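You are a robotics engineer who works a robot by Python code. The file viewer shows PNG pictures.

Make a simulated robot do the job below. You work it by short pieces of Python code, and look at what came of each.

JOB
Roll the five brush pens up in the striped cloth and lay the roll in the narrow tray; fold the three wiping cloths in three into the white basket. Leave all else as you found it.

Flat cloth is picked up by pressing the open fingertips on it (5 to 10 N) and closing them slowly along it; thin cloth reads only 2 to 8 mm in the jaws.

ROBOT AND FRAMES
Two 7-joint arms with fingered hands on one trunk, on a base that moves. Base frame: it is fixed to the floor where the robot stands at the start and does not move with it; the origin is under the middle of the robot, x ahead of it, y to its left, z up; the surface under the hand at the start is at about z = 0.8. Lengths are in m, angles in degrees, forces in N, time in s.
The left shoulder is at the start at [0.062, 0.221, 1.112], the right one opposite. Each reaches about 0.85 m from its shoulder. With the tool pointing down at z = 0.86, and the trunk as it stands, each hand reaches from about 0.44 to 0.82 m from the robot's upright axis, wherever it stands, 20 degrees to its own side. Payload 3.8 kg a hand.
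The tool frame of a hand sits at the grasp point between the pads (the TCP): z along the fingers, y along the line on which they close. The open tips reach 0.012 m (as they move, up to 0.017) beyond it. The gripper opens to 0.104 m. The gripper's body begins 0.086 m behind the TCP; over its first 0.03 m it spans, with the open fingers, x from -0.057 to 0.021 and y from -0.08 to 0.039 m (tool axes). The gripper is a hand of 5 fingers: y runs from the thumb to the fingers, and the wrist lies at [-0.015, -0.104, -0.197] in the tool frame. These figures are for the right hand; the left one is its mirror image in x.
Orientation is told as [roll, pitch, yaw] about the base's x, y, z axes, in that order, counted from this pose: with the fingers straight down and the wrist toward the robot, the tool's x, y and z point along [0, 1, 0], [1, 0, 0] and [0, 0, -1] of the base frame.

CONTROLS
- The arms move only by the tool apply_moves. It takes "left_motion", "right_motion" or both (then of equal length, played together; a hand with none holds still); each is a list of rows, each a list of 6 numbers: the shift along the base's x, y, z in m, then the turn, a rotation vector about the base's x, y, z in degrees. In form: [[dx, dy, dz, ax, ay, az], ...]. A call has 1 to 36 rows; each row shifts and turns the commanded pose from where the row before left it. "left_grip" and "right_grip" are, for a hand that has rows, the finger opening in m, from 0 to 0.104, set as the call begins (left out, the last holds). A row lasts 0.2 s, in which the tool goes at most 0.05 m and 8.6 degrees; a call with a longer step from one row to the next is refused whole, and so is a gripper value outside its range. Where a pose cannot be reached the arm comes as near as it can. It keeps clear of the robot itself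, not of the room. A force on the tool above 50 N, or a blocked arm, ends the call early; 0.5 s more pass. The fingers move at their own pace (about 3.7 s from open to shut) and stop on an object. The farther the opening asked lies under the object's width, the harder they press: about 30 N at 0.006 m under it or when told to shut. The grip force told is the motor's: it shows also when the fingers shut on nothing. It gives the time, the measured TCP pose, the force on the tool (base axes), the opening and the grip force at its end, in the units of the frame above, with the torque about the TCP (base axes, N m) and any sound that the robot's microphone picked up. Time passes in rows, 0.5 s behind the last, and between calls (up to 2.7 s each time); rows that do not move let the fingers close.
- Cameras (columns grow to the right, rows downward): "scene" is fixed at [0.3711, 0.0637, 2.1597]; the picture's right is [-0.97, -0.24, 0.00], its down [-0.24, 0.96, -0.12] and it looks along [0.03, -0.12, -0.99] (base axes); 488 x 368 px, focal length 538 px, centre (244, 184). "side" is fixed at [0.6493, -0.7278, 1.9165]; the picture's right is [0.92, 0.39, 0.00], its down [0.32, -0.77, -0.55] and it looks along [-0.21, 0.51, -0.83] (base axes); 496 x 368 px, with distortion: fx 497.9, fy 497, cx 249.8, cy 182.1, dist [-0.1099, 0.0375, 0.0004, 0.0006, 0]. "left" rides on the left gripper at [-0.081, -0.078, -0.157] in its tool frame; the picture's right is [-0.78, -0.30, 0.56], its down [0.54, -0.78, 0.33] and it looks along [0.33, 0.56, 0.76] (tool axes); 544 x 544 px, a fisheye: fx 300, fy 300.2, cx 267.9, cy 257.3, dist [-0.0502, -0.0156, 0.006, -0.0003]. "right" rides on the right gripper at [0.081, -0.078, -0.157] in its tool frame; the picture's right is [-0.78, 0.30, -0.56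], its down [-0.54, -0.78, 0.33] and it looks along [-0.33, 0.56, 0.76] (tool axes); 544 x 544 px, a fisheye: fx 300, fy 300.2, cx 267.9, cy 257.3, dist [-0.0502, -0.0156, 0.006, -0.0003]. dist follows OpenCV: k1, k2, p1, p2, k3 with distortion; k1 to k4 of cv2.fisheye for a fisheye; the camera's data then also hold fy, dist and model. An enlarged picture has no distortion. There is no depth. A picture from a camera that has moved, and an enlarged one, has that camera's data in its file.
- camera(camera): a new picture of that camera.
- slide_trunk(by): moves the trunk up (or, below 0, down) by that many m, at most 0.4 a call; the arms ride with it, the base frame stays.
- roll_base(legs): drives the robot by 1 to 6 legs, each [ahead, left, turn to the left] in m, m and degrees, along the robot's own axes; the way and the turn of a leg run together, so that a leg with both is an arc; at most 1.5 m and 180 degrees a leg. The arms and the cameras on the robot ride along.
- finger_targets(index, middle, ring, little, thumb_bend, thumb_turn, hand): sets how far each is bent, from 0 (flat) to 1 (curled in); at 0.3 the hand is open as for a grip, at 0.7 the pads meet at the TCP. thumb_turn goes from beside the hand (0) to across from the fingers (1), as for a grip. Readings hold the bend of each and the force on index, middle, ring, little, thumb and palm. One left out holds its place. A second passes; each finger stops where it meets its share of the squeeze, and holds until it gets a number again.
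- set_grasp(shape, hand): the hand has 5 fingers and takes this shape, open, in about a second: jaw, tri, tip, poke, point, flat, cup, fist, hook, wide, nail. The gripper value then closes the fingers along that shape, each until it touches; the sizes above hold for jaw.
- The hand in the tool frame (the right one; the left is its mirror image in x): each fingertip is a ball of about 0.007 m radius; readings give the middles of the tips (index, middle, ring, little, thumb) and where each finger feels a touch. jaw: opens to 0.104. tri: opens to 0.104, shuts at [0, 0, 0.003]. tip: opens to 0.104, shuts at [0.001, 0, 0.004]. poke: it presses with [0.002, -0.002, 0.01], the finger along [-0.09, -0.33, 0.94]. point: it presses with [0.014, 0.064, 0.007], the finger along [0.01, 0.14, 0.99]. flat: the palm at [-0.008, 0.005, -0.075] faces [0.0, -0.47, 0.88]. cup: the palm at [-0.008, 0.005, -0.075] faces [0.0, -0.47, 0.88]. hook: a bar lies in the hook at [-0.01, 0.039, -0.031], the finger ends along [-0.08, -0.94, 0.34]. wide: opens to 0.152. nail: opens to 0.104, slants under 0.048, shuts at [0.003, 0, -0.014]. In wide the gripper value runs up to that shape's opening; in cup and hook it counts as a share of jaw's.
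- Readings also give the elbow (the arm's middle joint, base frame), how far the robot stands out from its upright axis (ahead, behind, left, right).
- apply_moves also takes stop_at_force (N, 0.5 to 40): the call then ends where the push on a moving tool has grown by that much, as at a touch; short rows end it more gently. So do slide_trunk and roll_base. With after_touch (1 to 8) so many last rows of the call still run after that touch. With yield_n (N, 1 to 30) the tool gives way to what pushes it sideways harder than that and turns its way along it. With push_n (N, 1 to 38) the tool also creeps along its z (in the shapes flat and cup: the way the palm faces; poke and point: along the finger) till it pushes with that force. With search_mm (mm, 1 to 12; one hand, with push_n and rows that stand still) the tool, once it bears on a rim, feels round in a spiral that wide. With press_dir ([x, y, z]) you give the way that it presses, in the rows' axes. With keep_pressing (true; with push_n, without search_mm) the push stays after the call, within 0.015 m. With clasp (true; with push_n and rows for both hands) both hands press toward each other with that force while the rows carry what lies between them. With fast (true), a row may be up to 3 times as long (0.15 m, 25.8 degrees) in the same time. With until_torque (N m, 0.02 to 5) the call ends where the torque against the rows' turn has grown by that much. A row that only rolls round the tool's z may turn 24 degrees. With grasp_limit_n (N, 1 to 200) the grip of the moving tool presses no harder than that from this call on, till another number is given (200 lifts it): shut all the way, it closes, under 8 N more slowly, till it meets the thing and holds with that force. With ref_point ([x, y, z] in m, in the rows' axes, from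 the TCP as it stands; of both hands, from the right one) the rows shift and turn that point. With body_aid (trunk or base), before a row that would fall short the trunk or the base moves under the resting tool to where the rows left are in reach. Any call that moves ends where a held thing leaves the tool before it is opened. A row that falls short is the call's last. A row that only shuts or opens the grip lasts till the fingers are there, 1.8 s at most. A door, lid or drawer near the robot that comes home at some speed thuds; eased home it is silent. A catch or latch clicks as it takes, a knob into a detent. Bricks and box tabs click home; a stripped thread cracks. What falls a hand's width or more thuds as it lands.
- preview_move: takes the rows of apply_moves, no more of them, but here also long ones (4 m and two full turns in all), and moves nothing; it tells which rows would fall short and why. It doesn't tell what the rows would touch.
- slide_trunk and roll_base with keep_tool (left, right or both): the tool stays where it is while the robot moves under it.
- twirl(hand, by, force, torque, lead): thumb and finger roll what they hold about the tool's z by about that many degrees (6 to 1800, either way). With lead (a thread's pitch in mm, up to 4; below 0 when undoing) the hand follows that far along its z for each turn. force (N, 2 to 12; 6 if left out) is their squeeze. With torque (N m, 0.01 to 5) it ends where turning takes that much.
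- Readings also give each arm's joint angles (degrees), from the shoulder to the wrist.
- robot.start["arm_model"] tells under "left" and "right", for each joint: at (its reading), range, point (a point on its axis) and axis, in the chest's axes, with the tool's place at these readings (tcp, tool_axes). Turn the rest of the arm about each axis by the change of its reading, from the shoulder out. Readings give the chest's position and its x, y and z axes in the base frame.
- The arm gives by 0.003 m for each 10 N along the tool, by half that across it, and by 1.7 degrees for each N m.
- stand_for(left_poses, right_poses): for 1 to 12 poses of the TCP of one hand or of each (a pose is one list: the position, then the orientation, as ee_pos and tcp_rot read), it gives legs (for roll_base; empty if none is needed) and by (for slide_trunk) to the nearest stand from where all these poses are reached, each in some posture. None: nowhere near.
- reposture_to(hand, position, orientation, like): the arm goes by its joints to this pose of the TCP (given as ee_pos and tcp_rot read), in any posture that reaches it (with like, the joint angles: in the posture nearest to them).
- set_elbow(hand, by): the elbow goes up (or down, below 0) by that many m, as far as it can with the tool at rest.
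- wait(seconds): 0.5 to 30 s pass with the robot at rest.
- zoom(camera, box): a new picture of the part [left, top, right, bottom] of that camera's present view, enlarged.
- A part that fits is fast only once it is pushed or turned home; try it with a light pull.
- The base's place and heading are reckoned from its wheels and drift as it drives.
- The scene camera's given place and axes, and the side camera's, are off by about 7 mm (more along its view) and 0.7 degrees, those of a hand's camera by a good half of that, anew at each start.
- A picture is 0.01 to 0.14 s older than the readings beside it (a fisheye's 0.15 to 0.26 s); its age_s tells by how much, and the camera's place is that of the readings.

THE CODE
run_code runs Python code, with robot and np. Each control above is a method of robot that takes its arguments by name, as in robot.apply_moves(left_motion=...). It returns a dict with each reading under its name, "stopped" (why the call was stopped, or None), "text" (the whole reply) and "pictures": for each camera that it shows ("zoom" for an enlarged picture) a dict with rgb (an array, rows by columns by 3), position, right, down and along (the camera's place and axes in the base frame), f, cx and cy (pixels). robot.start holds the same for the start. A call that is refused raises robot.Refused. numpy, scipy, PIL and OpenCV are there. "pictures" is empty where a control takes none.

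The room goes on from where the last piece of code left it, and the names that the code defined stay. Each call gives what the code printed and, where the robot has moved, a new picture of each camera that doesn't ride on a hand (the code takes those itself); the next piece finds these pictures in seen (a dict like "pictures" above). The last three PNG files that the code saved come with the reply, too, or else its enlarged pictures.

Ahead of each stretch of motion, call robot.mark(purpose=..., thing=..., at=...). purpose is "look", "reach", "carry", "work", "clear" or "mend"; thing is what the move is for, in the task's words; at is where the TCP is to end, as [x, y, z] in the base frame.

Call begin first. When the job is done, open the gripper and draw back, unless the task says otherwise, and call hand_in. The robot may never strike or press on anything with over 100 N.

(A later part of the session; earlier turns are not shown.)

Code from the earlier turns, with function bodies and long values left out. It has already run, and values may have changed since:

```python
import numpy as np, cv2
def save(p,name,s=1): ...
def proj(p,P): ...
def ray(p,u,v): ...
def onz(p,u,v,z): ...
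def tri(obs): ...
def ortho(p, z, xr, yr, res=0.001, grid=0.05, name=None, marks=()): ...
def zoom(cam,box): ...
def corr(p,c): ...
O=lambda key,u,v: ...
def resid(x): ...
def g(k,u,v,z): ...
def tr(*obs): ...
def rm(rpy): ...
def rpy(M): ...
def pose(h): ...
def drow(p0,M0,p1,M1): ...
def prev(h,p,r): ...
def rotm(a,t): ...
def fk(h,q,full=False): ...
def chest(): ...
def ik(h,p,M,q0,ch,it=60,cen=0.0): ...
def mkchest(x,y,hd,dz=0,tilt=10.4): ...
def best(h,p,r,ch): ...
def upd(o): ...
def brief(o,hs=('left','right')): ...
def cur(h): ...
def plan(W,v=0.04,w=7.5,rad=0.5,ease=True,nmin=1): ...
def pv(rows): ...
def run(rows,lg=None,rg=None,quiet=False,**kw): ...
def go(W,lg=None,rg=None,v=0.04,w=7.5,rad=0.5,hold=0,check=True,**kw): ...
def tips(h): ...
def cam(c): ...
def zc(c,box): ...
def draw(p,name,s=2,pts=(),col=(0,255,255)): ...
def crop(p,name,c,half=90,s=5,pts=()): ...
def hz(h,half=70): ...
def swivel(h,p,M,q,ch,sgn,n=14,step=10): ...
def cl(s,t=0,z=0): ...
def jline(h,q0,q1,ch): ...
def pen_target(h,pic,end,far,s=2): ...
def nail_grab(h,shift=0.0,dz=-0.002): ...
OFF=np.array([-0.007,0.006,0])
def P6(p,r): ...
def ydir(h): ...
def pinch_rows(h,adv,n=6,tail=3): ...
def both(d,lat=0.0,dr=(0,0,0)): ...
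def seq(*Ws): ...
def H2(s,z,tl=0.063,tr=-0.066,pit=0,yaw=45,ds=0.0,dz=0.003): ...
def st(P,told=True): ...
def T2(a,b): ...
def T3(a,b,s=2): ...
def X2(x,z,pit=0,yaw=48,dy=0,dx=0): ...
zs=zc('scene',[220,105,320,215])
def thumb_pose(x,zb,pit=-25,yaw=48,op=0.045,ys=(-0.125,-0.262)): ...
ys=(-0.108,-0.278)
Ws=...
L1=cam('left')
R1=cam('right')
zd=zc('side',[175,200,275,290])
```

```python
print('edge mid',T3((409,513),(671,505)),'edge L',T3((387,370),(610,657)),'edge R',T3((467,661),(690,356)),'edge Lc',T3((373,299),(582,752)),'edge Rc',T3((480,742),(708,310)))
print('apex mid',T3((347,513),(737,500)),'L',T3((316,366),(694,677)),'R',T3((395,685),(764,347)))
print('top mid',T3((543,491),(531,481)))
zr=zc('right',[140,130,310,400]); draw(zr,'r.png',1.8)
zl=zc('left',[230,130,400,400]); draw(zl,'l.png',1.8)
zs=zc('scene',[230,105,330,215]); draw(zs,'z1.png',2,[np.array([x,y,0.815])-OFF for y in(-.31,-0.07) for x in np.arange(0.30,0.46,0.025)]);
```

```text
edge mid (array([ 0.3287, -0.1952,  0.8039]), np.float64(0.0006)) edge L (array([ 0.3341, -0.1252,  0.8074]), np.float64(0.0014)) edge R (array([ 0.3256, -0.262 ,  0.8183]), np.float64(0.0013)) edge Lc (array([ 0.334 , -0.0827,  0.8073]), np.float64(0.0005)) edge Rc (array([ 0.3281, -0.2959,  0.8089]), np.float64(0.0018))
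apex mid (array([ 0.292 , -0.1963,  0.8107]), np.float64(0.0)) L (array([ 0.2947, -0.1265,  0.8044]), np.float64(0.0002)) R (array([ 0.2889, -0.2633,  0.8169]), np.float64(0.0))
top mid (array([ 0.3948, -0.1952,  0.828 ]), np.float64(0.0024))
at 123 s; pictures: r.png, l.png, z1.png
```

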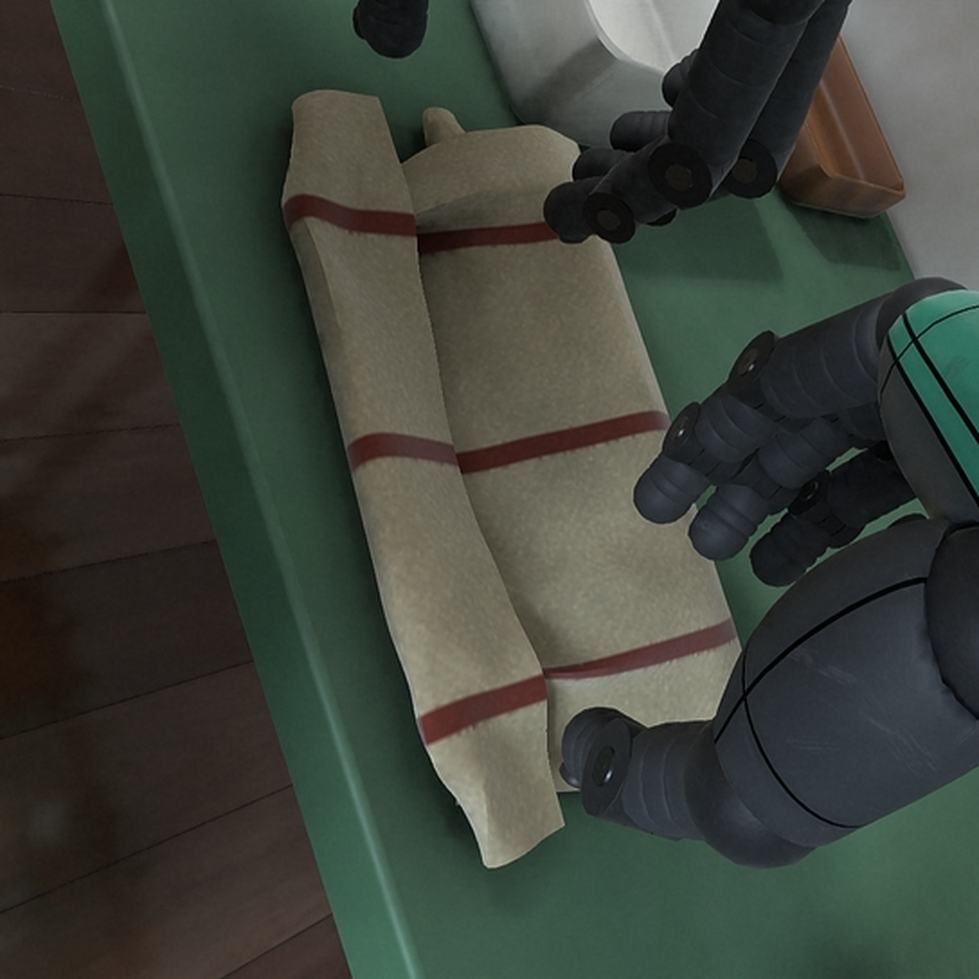

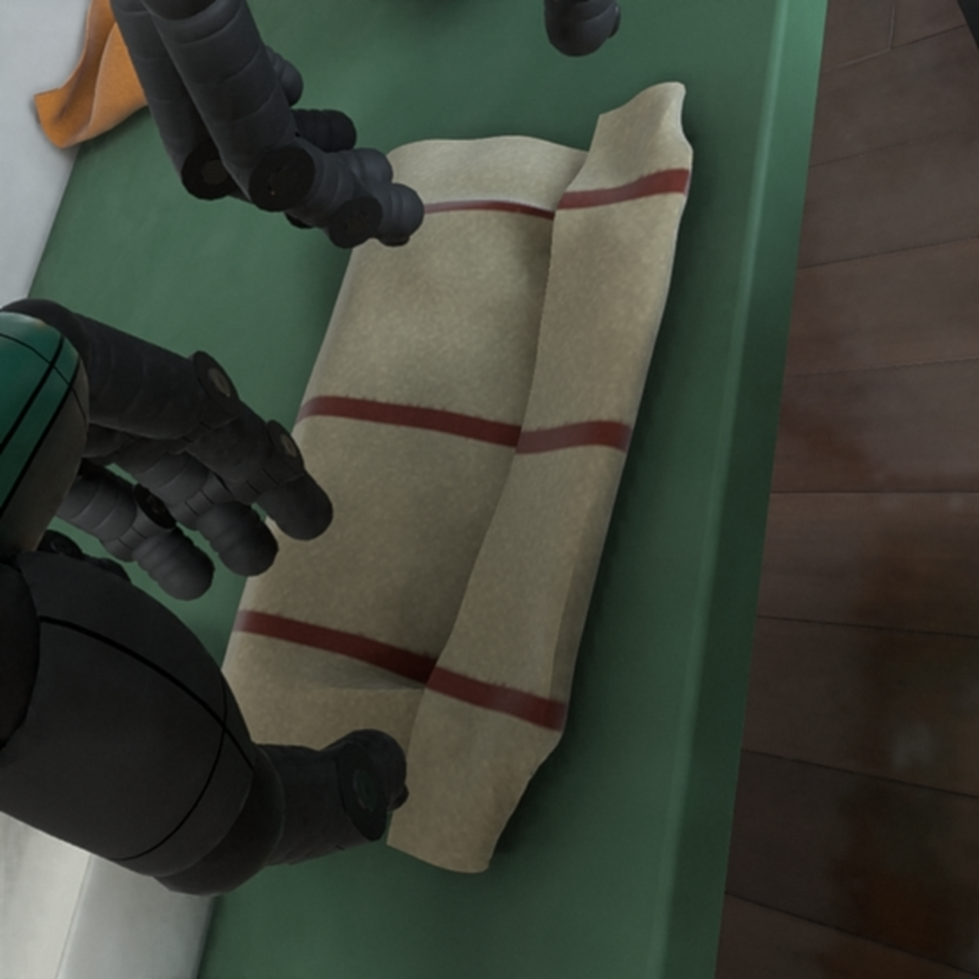

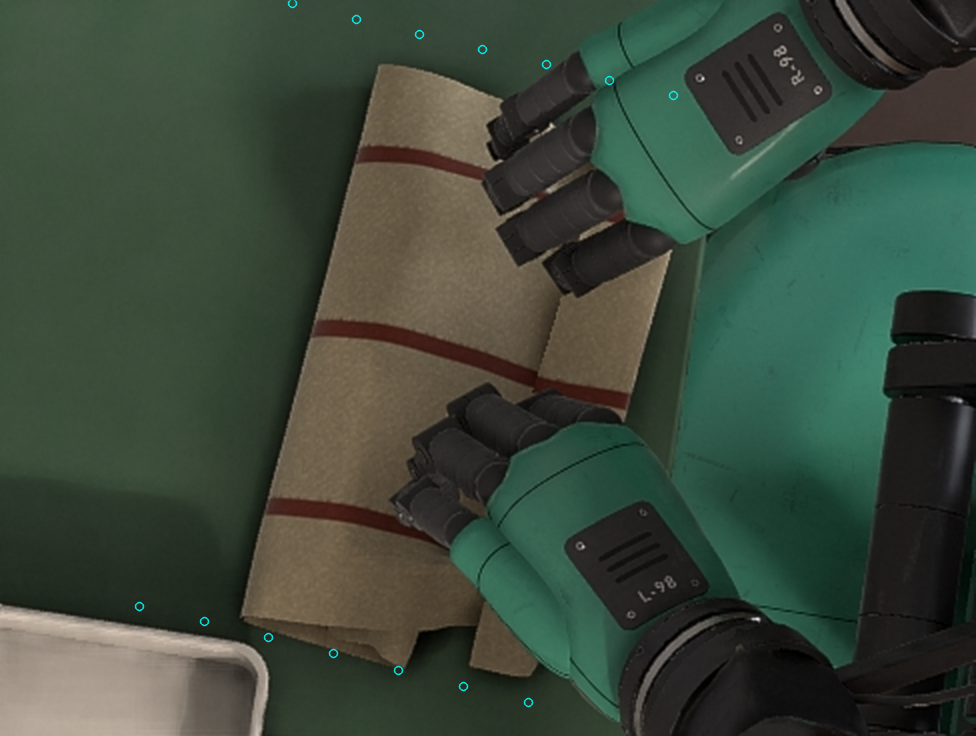

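```python
ys=(-0.113,-0.270); kw_=dict(pit=-22,yaw=34,ys=ys)
w1=thumb_pose(0.322,0.04,**kw_); w2=thumb_pose(0.322,0.006,**kw_)
for w in (w1,w2): w['left'][0]+=0.005; w['right'][0]-=0.002
rows,_=plan(seq(w1,w2),v=0.012,w=5)
test={h:r+[[-0.05,0,0,0,0,0]] for h,r in rows.items()}
if pv(test):
    o=run(rows)
    o=run({'left':[[0]*6]*3,'right':[[0]*6]*3},push_n=3,press_dir=[0,0,-1])
    L1=cam('left'); draw(L1,'l0.png',2)
    o=run({h:[[-0.005,0,0,0,0,0]]*5 for h in('left','right')},push_n=3,press_dir=[0,0,-1])
    L1=cam('left');R1=cam('right'); draw(L1,'l.png',2); draw(R1,'r.png',2)
```

```text
preview 8 rows: every row is in reach
t 124.4 stopped: None
  left p [0.3484, -0.1296, 0.8258] r [12.9, -18.0, -35.9] F [0.3, -0.1, 0.2] gap 0.0433 gf 0.1 ff [0.0, 0.5, 0.0, 0.0, 0.0, 0.1] q [38.2, 56.4, -93.0, 127.9, -25.2, -50.2, 68.7]
  right p [0.3418, -0.2534, 0.8212] r [-12.5, -18.2, 36.1] F [-0.6, 0.7, 0.1] gap 0.0445 gf 0.1 ff [0.0, 0.0, 0.1, 0.0, 0.1, 0.0] q [-22.2, 29.5, -36.7, 128.3, -27.2, -42.2, 26.7]
  | left joints allow a turn about the tool's z of: [70.0, -130.0] / right joints allow a turn about the tool's z of: [20.0, -290.0]
t 125.5 stopped: None
  left p [0.3476, -0.1299, 0.8237] r [12.9, -17.9, -35.9] F [-0.4, 0.3, 3.6] gap 0.0441 gf 0.0 ff [0.0, 0.0, 0.0, 0.0, 0.1, 0.0] q [37.9, 56.2, -93.0, 127.6, -25.4, -50.2, 68.7]
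  right p [0.3416, -0.2535, 0.8177] r [-12.6, -18.2, 36.2] F [-0.3, 0.1, 0.3] gap 0.0445 gf 0.1 ff [0.1, 0.0, 0.0, 0.0, 0.0, 0.0] q [-22.3, 29.3, -36.7, 127.7, -27.5, -41.6, 26.9]
  | left joints allow a turn about the tool's z of: [70.0, -130.0] / right joints allow a turn about the tool's z of: [20.0, -290.0]
t 127.0 stopped: None
  left p [0.3245, -0.1293, 0.8234] r [13.0, -18.0, -35.9] F [1.3, -0.2, 3.9] gap 0.0456 gf 0.1 ff [0.1, 0.0, 0.0, 0.0, 0.0, 0.0] q [34.9, 57.7, -93.7, 130.2, -29.5, -51.9, 69.8]
  right p [0.3172, -0.2534, 0.8159] r [-12.7, -18.2, 36.2] F [0.6, 0.6, 3.6] gap 0.0441 gf 0.2 ff [0.1, 0.1, 0.0, 0.1, 0.6, 0.0] q [-27.3, 29.1, -36.7, 129.2, -32.6, -40.2, 28.5]
  | left joints allow a turn about the tool's z of: [80.0, -130.0] / right joints allow a turn about the tool's z of: [10.0, -290.0]
at 127 s; pictures: scene, side, l0.png, l.png, r.png
```

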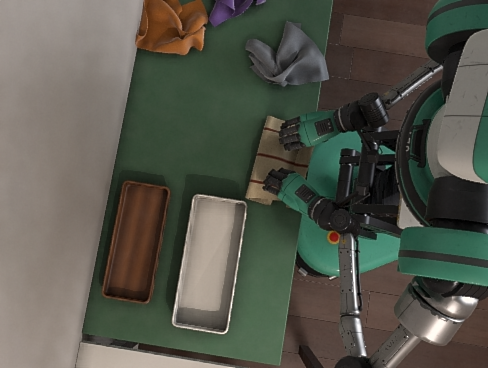

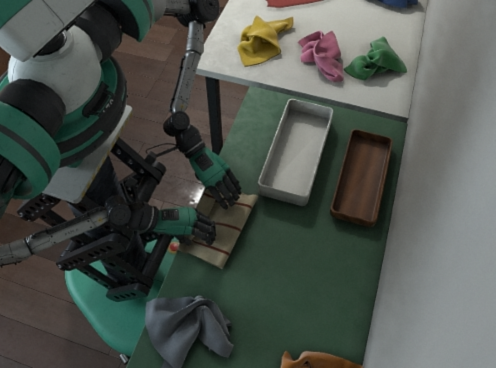

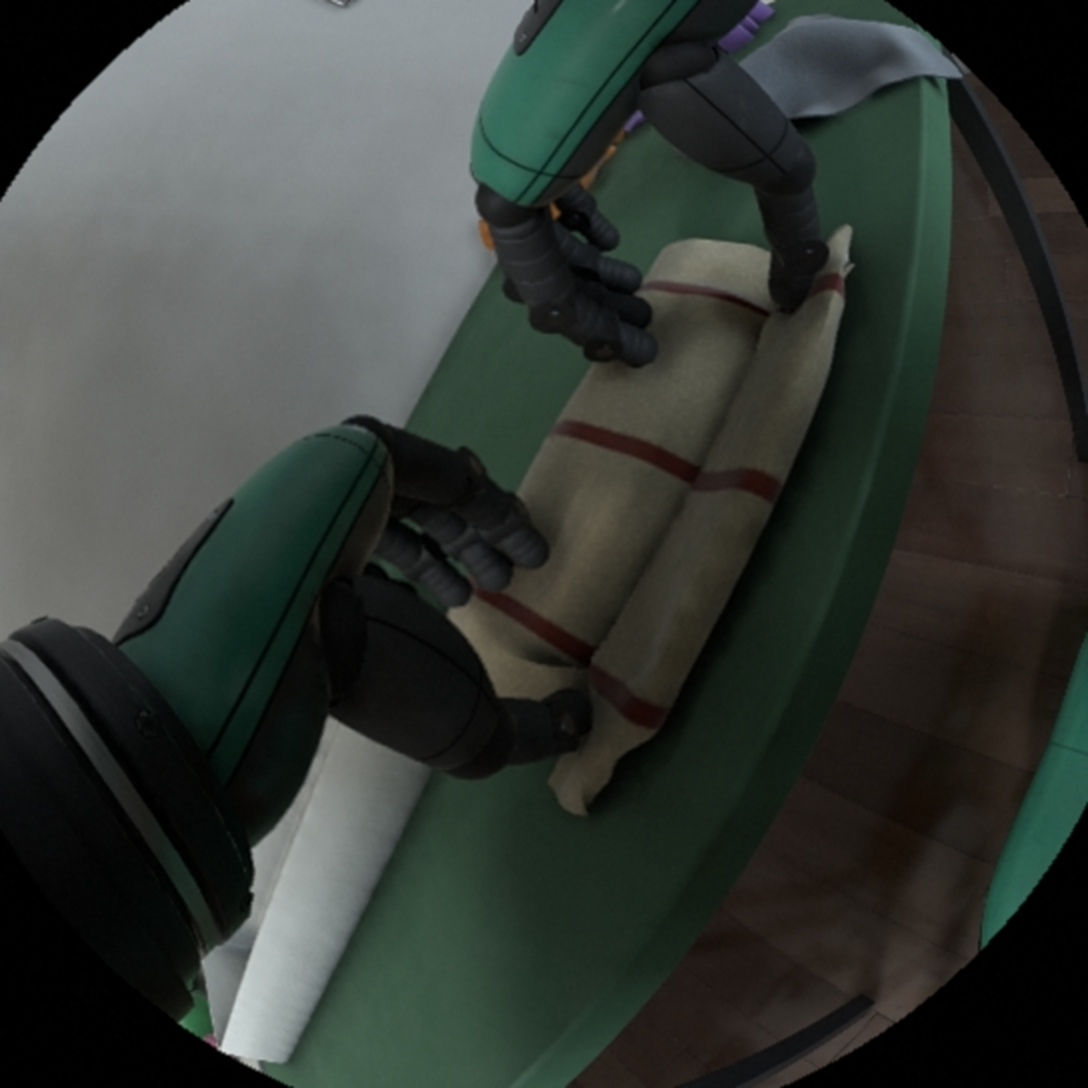

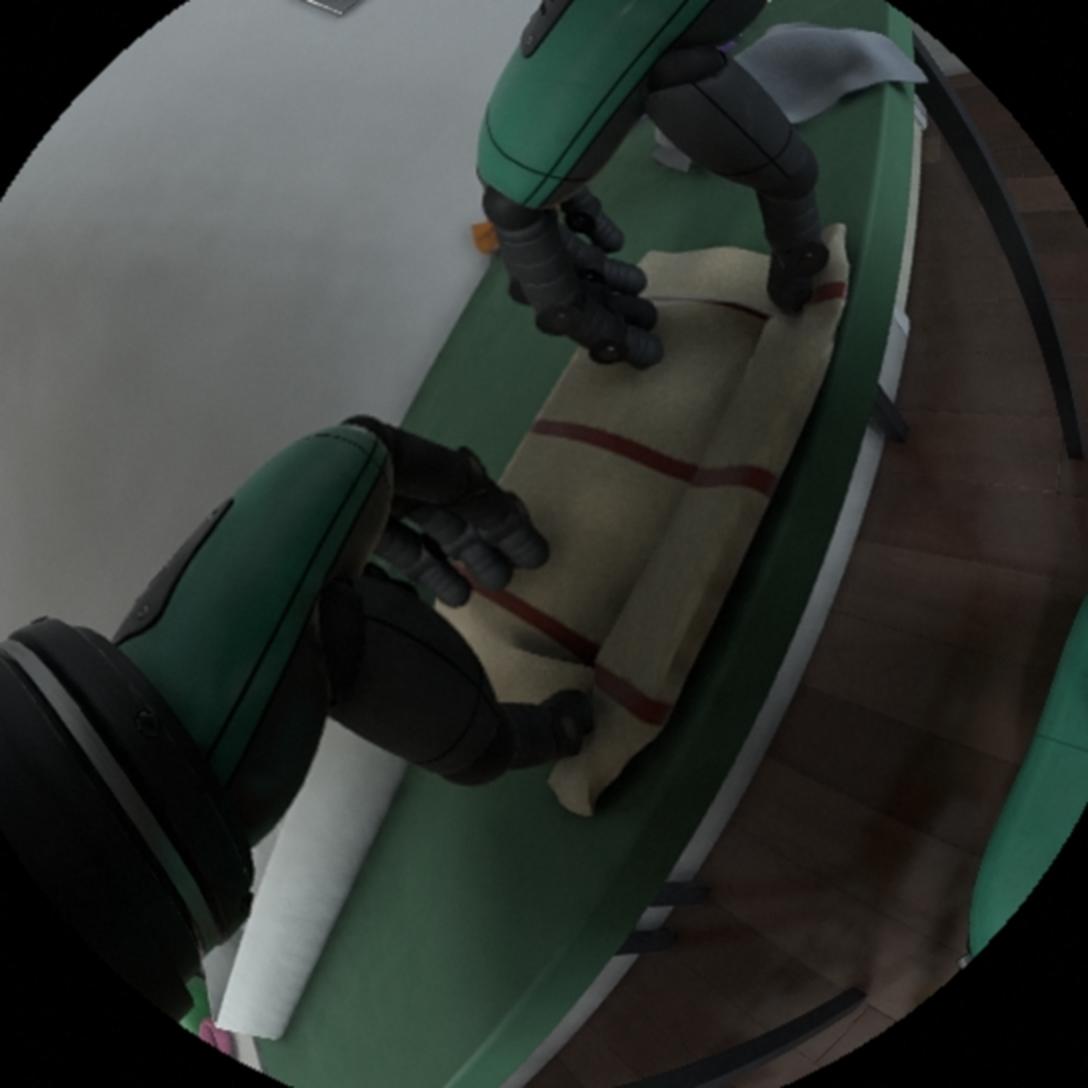

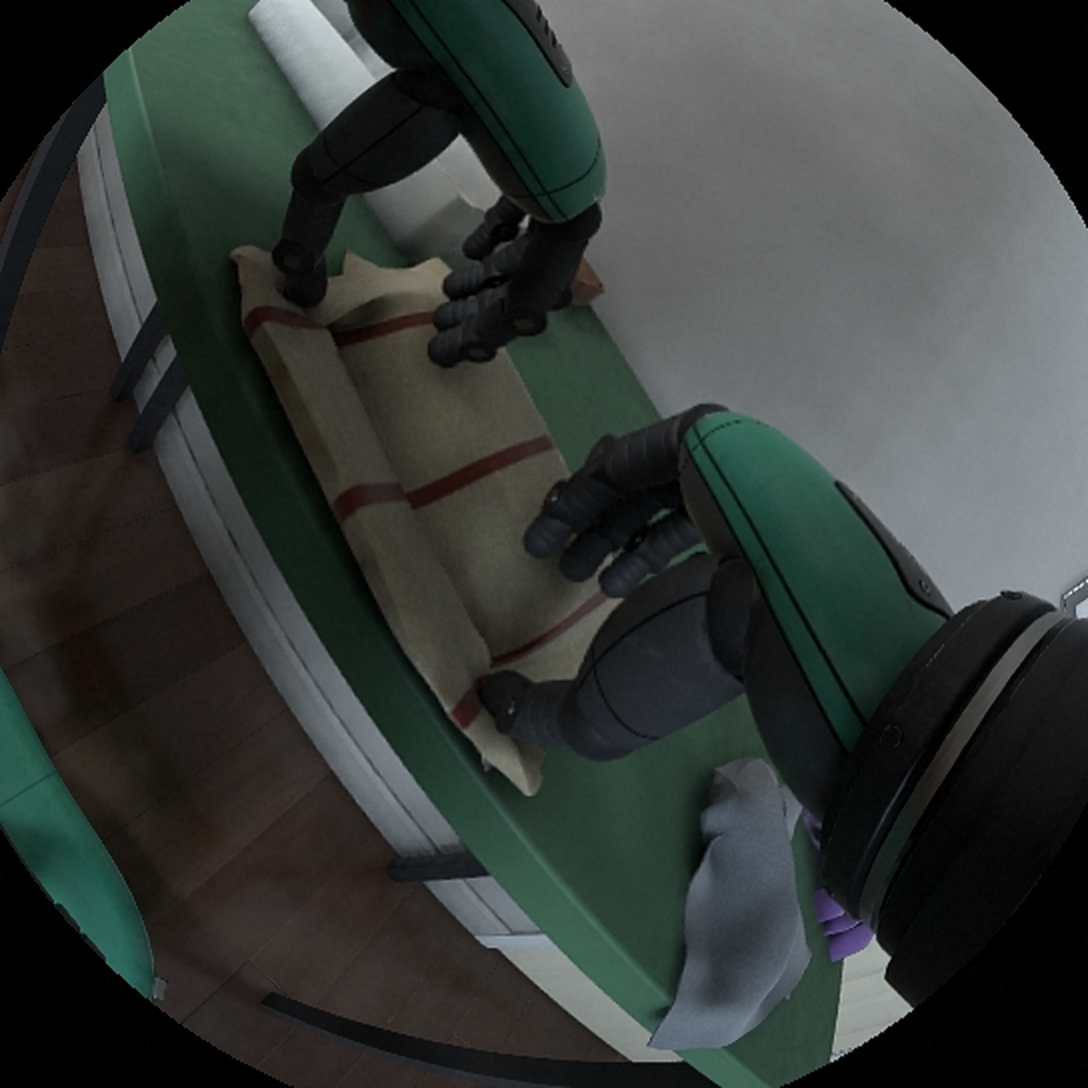

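```python
robot.mark(purpose='mend',thing='turned-over hem of the striped cloth',at=[0.315,-0.27,0.81])
cL=cur('left'); cR=cur('right')
W={'left':[cL+[0,0,0.02,0,0,0],[0.316,-0.117,0.842,0,0,-21]],'right':[cR+[0,0,0.02,0,0,0],[0.311,-0.272,0.838,0,0,21]]}
o=go(W,lg=0.02,rg=0.02,v=0.012,w=5)
L1=cam('left');R1=cam('right'); draw(L1,'l.png',2,[np.r_[t[:2],0.805] for t in tips('left')]); draw(R1,'r.png',2,[np.r_[t[:2],0.801] for t in tips('right')])
zd=zc('side',[170,200,270,290]); draw(zd,'z1.png',2);
```

```text
preview 8 rows: every row is in reach
t 129.1 stopped: None
  left p [0.3155, -0.1172, 0.8407] r [-0.4, 0.2, -20.9] F [0.4, 0.1, -0.5] gap 0.0203 gf 0.1 ff [0.1, 0.1, 0.0, 0.0, 0.0, 0.0] q [42.1, 57.5, -86.7, 134.4, 9.5, -62.0, 65.1]
  right p [0.3103, -0.2722, 0.8367] r [0.3, 0.3, 20.6] F [-0.3, 0.7, 0.4] gap 0.0195 gf 0.1 ff [0.0, 0.1, 0.0, 0.0, 0.0, 0.1] q [-21.1, 23.3, -31.4, 135.9, -8.8, -69.5, 24.6]
  | left joints allow a turn about the tool's z of: [250.0, -60.0] / right joints allow a turn about the tool's z of: [30.0, -260.0]
at 129 s; pictures: scene, side, l.png, r.png, z1.png
```

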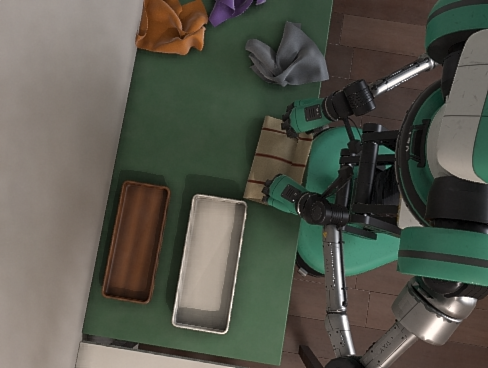

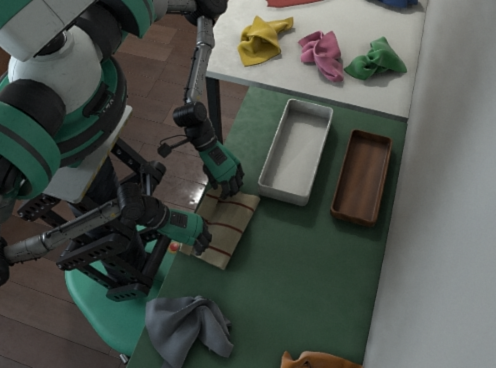

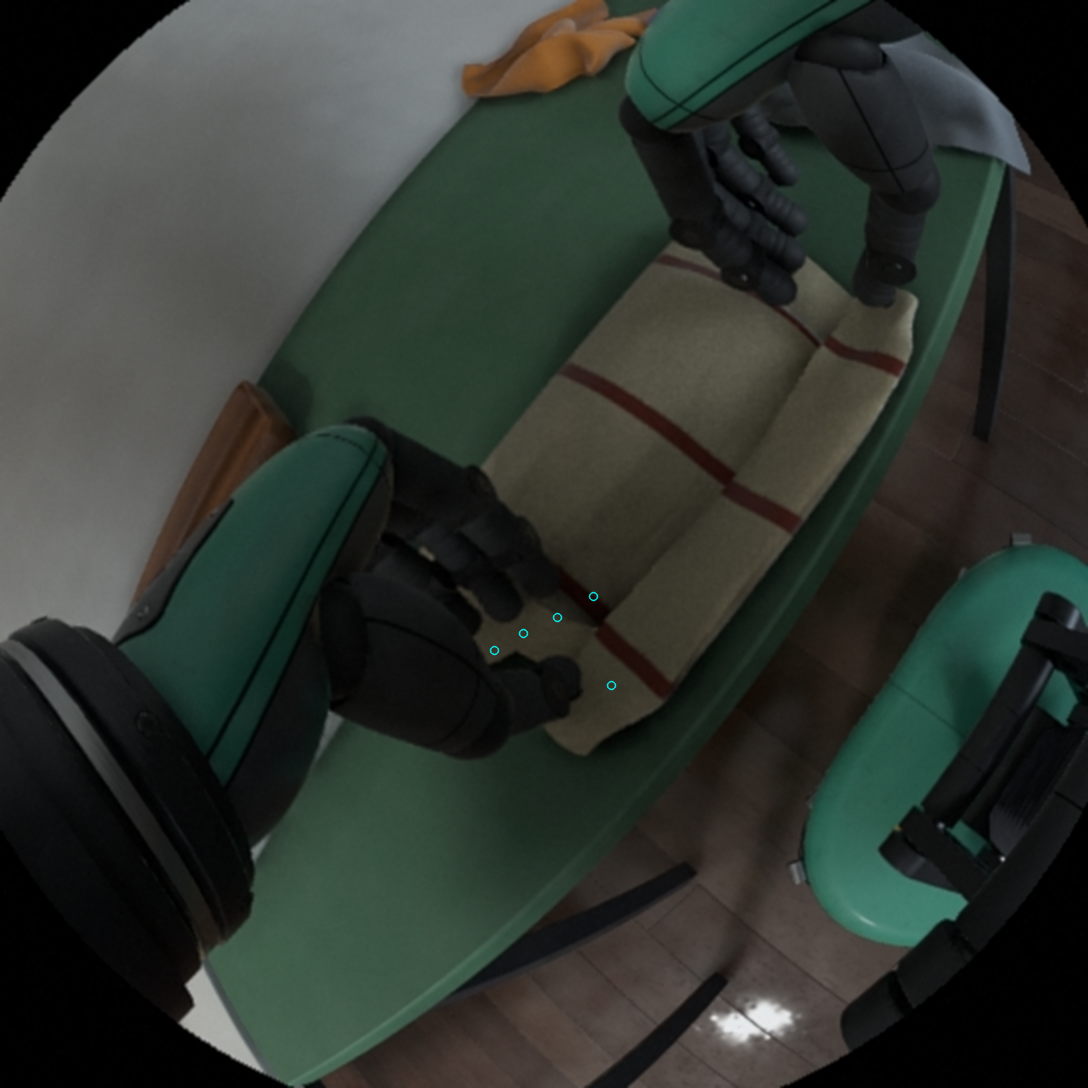

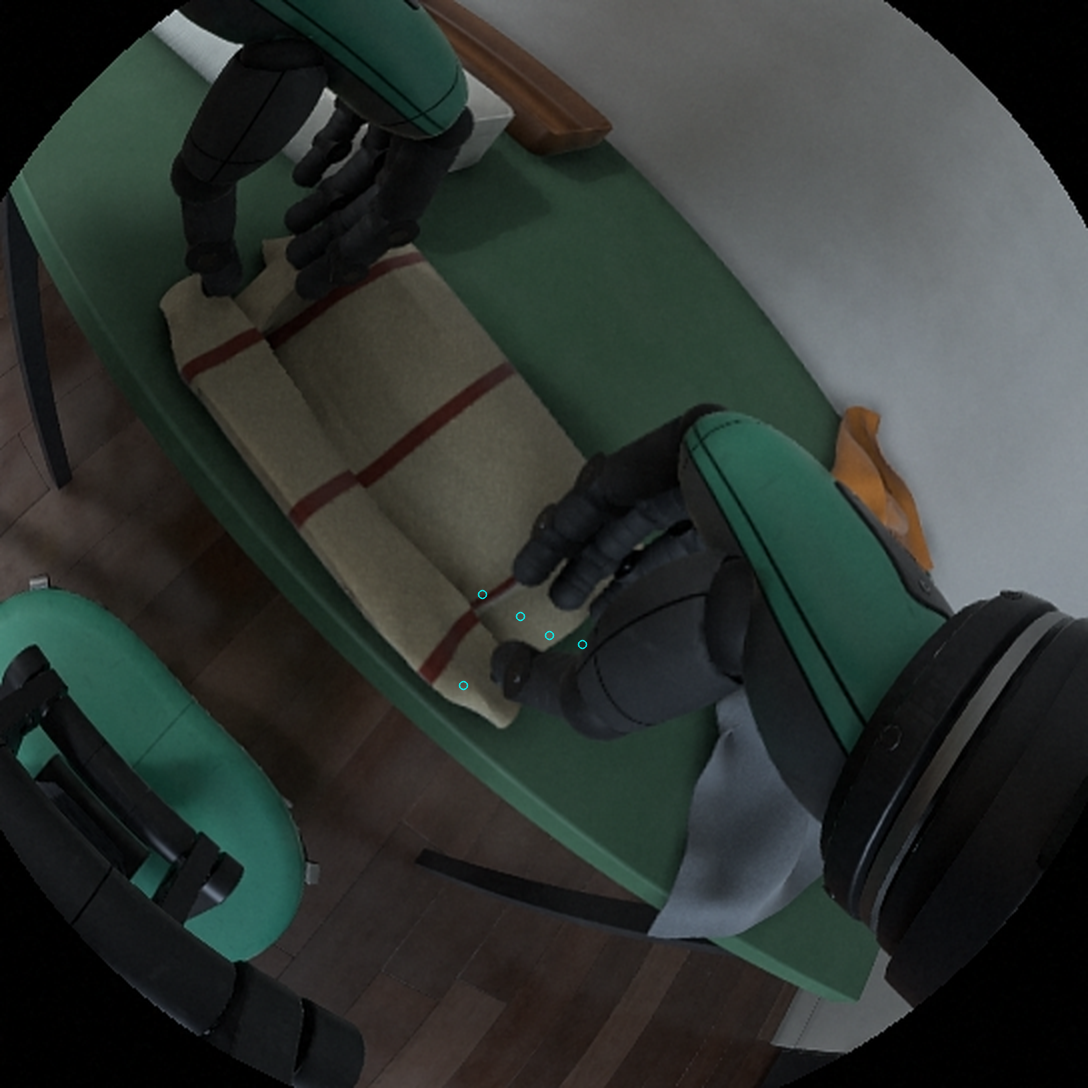

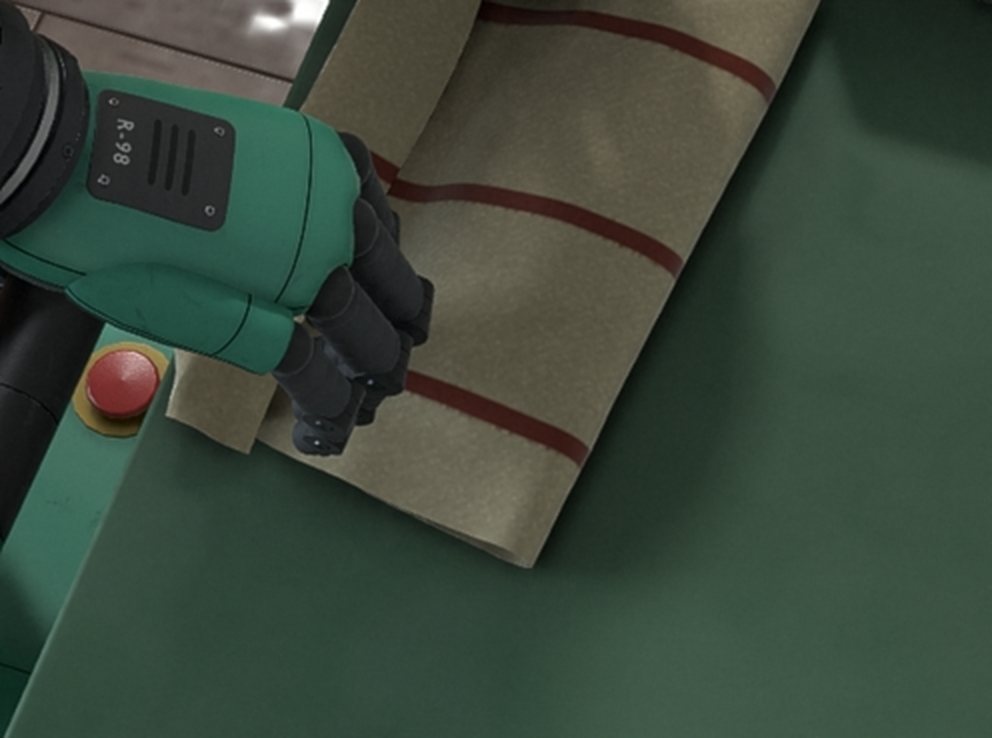

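```python
print('front/top',T3((511,368),(563,369)),'hem edge',T3((355,478),(727,485)),'apex',T3((293,519),(797,525)))
cL=cur('left'); cR=cur('right')
o=go({'left':[cL+[0.002,-0.002,-0.023,0,0,0]],'right':[cR+[0.005,0.003,-0.023,0,0,0]]},v=0.012,check=False,quiet=True)
o=run({'left':[[0]*6]*4,'right':[[0]*6]*4},push_n=5)
o=run({'left':[[0.0027,-0.0004,0,0,0,0]]*8,'right':[[0.0027,0.0004,0,0,0,0]]*8},lg=0.062,rg=0.062,push_n=5)
L1=cam('left');R1=cam('right'); draw(L1,'l.png',2); draw(R1,'r.png',2)
zd=zc('side',[170,200,270,290]); draw(zd,'z1.png',2);
```

```text
front/top (array([ 0.4194, -0.1947,  0.7995]), np.float64(0.003)) hem edge (array([ 0.3226, -0.1948,  0.7868]), np.float64(0.0011)) apex (array([ 0.2837, -0.1958,  0.8032]), np.float64(0.0003))
t 131.7 stopped: None
  left p [0.3168, -0.1201, 0.8184] r [-0.3, -0.2, -21.0] F [-1.1, 0.0, 5.1] gap 0.0199 gf 0.2 ff [0.0, 1.1, 0.1, 0.1, 0.1, 0.0] q [41.2, 55.8, -88.7, 130.7, 6.0, -59.7, 66.8]
  right p [0.3152, -0.2689, 0.8079] r [0.3, 0.1, 20.6] F [-0.9, 0.3, 2.7] gap 0.0183 gf 0.0 ff [0.1, 0.0, 0.1, 0.1, 0.0, 0.0] q [-20.6, 22.6, -31.8, 130.4, -9.5, -64.7, 25.3]
  | left joints allow a turn about the tool's z of: [250.0, -70.0] / right joints allow a turn about the tool's z of: [30.0, -260.0]
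t 133.8 stopped: None
  left p [0.3384, -0.1224, 0.8128] r [-0.3, -0.3, -21.0] F [-1.0, 0.4, 4.9] gap 0.0608 gf 0.1 ff [0.1, 0.0, 0.1, 0.0, 0.0, 0.1] q [42.5, 53.4, -87.6, 126.6, 8.7, -58.1, 65.0]
  right p [0.3366, -0.2654, 0.8063] r [0.2, 0.0, 20.6] F [-2.2, -0.3, 5.3] gap 0.0608 gf 0.1 ff [0.0, 0.0, 0.1, 0.1, 0.9, 0.0] q [-16.6, 21.1, -31.4, 127.4, -7.5, -65.4, 24.1]
  | left joints allow a turn about the tool's z of: [50.0, -100.0] / right joints allow a turn about the tool's z of: [30.0, -250.0]
at 134 s; pictures: scene, side, l.png, r.png, z1.png
```

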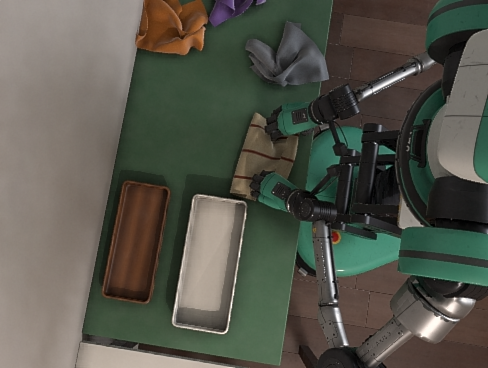

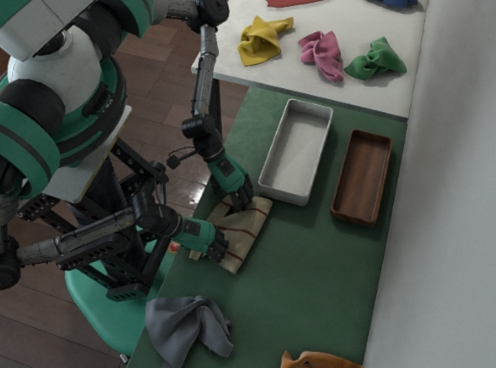

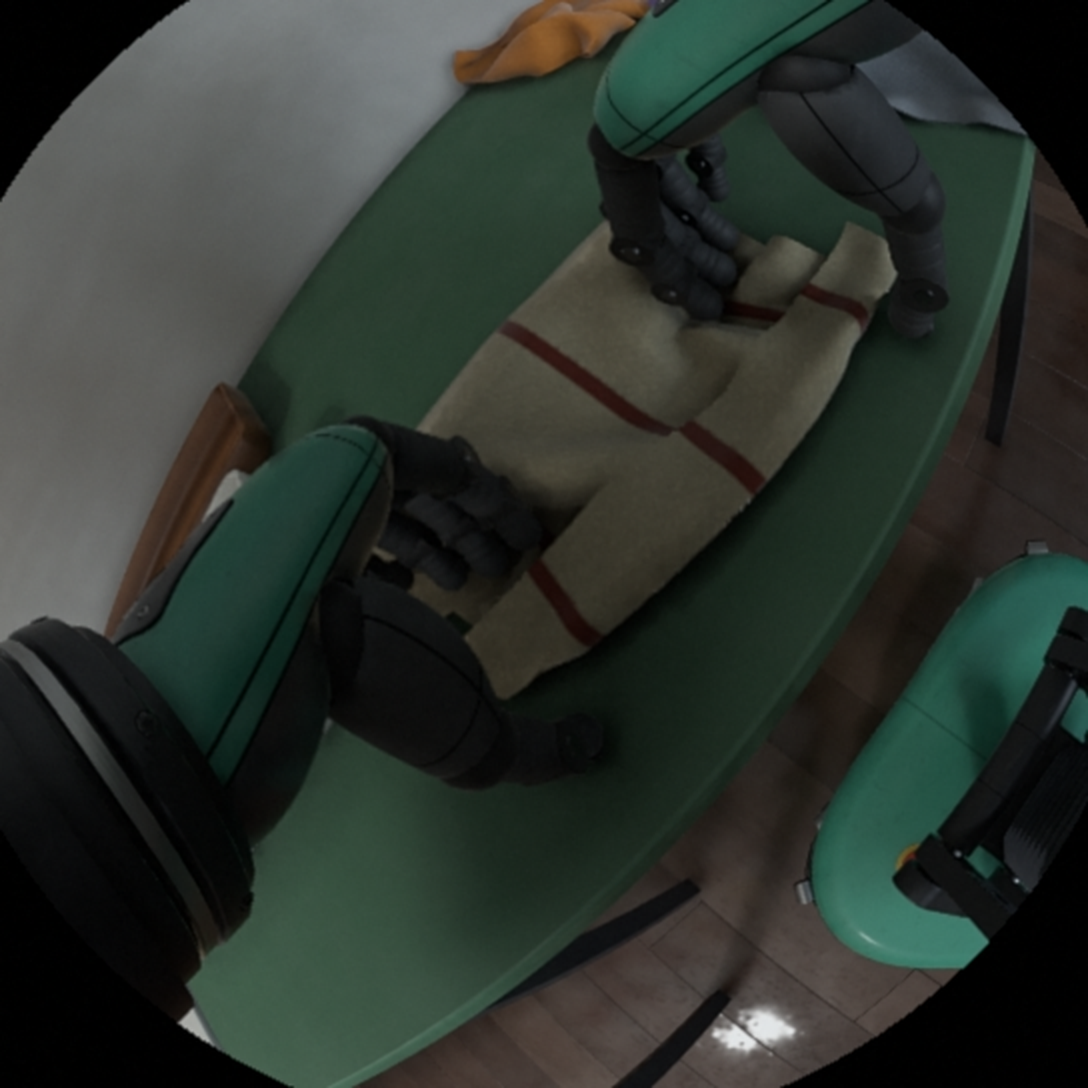

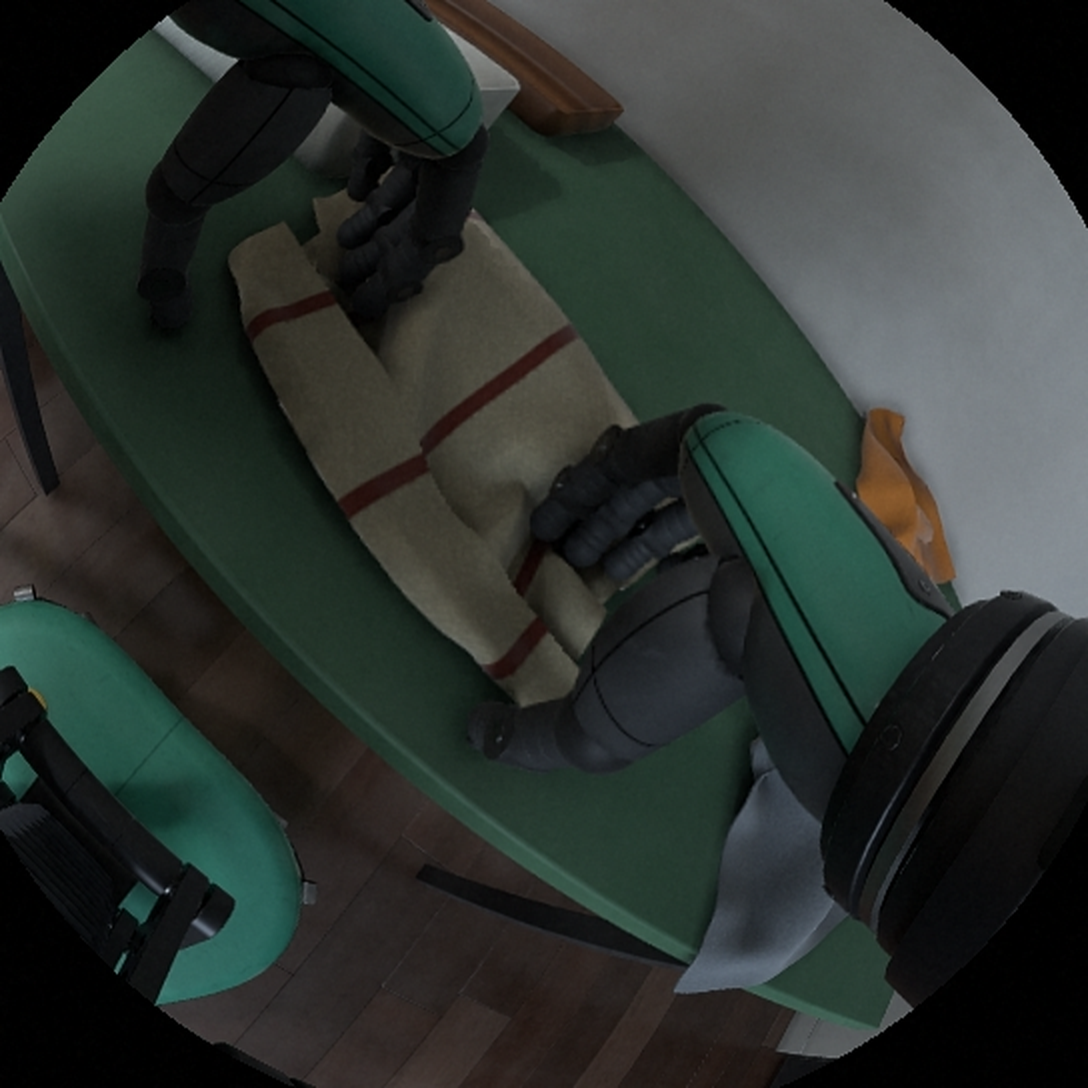

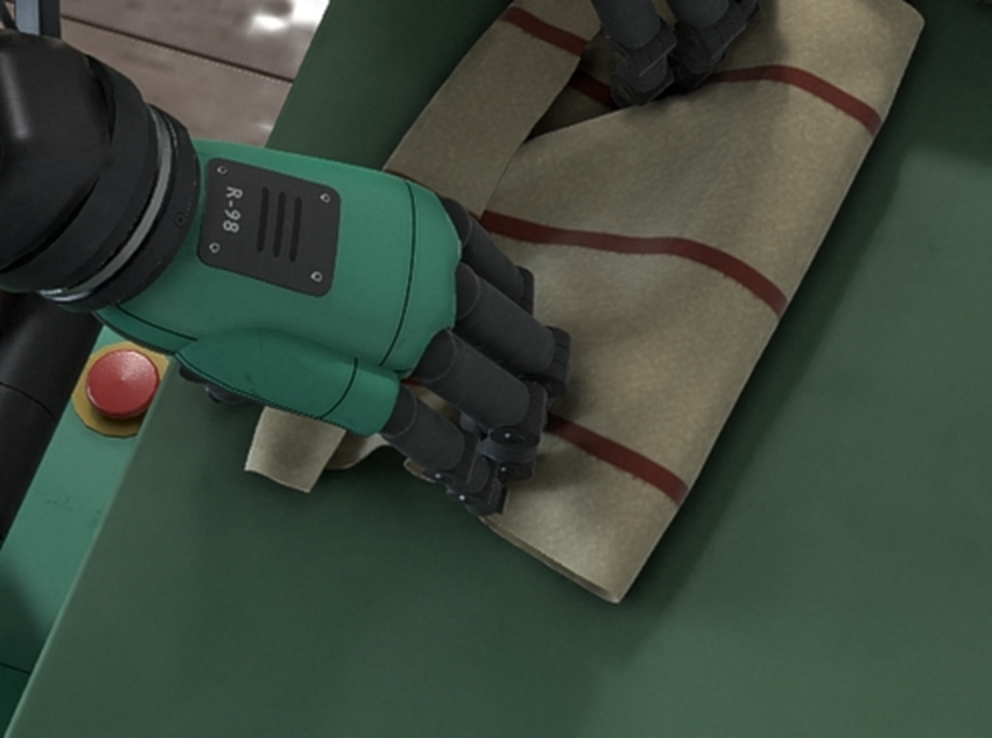

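```python
zr=zc('right',[100,90,320,370]); draw(zr,'r.png',2)
zl=zc('left',[220,100,480,370]); draw(zl,'l.png',2)
print('hem edge L',T3((331,297),(535,566)),'mid',T3((424,458),(684,427)),'R',T3((543,624),(804,290)),'Lc',T3((283,222),(462,637)))
print('apex L',T3((250,330),(597,640)),'mid',T3((343,508),(760,488)),'R',T3((491,671),(866,320)))
print('front',T3((573,330),(504,326)))
print(tips('left'),tips('right'))
zs=zc('scene',[220,100,320,210]); draw(zs,'z1.png',2,[np.array([x,y,0.815])-OFF for y in(-.31,-0.07) for x in np.arange(0.30,0.48,0.025)]);
```

```text
hem edge L (array([ 0.3662, -0.1303,  0.7957]), np.float64(0.0017)) mid (array([ 0.3508, -0.2021,  0.8002]), np.float64(0.0014)) R (array([ 0.3418, -0.2687,  0.8057]), np.float64(0.0015)) Lc (array([ 0.3627, -0.0947,  0.8064]), np.float64(0.0022))
apex L (array([ 0.3296, -0.1276,  0.7933]), np.float64(0.0003)) mid (array([ 0.3147, -0.1996,  0.8005]), np.float64(0.0006)) R (array([ 0.3111, -0.2631,  0.8145]), np.float64(0.0011))
front (array([ 0.437 , -0.1954,  0.8194]), np.float64(0.0033))
[[ 0.372  -0.1416  0.8093]
 [ 0.376  -0.1249  0.809 ]
 [ 0.3839 -0.1111  0.8124]
 [ 0.3914 -0.0984  0.8262]
 [ 0.3026 -0.1088  0.8096]] [[ 0.37   -0.2468  0.803 ]
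 [ 0.3752 -0.2624  0.8027]
 [ 0.3826 -0.277   0.8059]
 [ 0.3898 -0.2905  0.8189]
 [ 0.2987 -0.28    0.8031]]
at 134 s; pictures: r.png, l.png, z1.png
```

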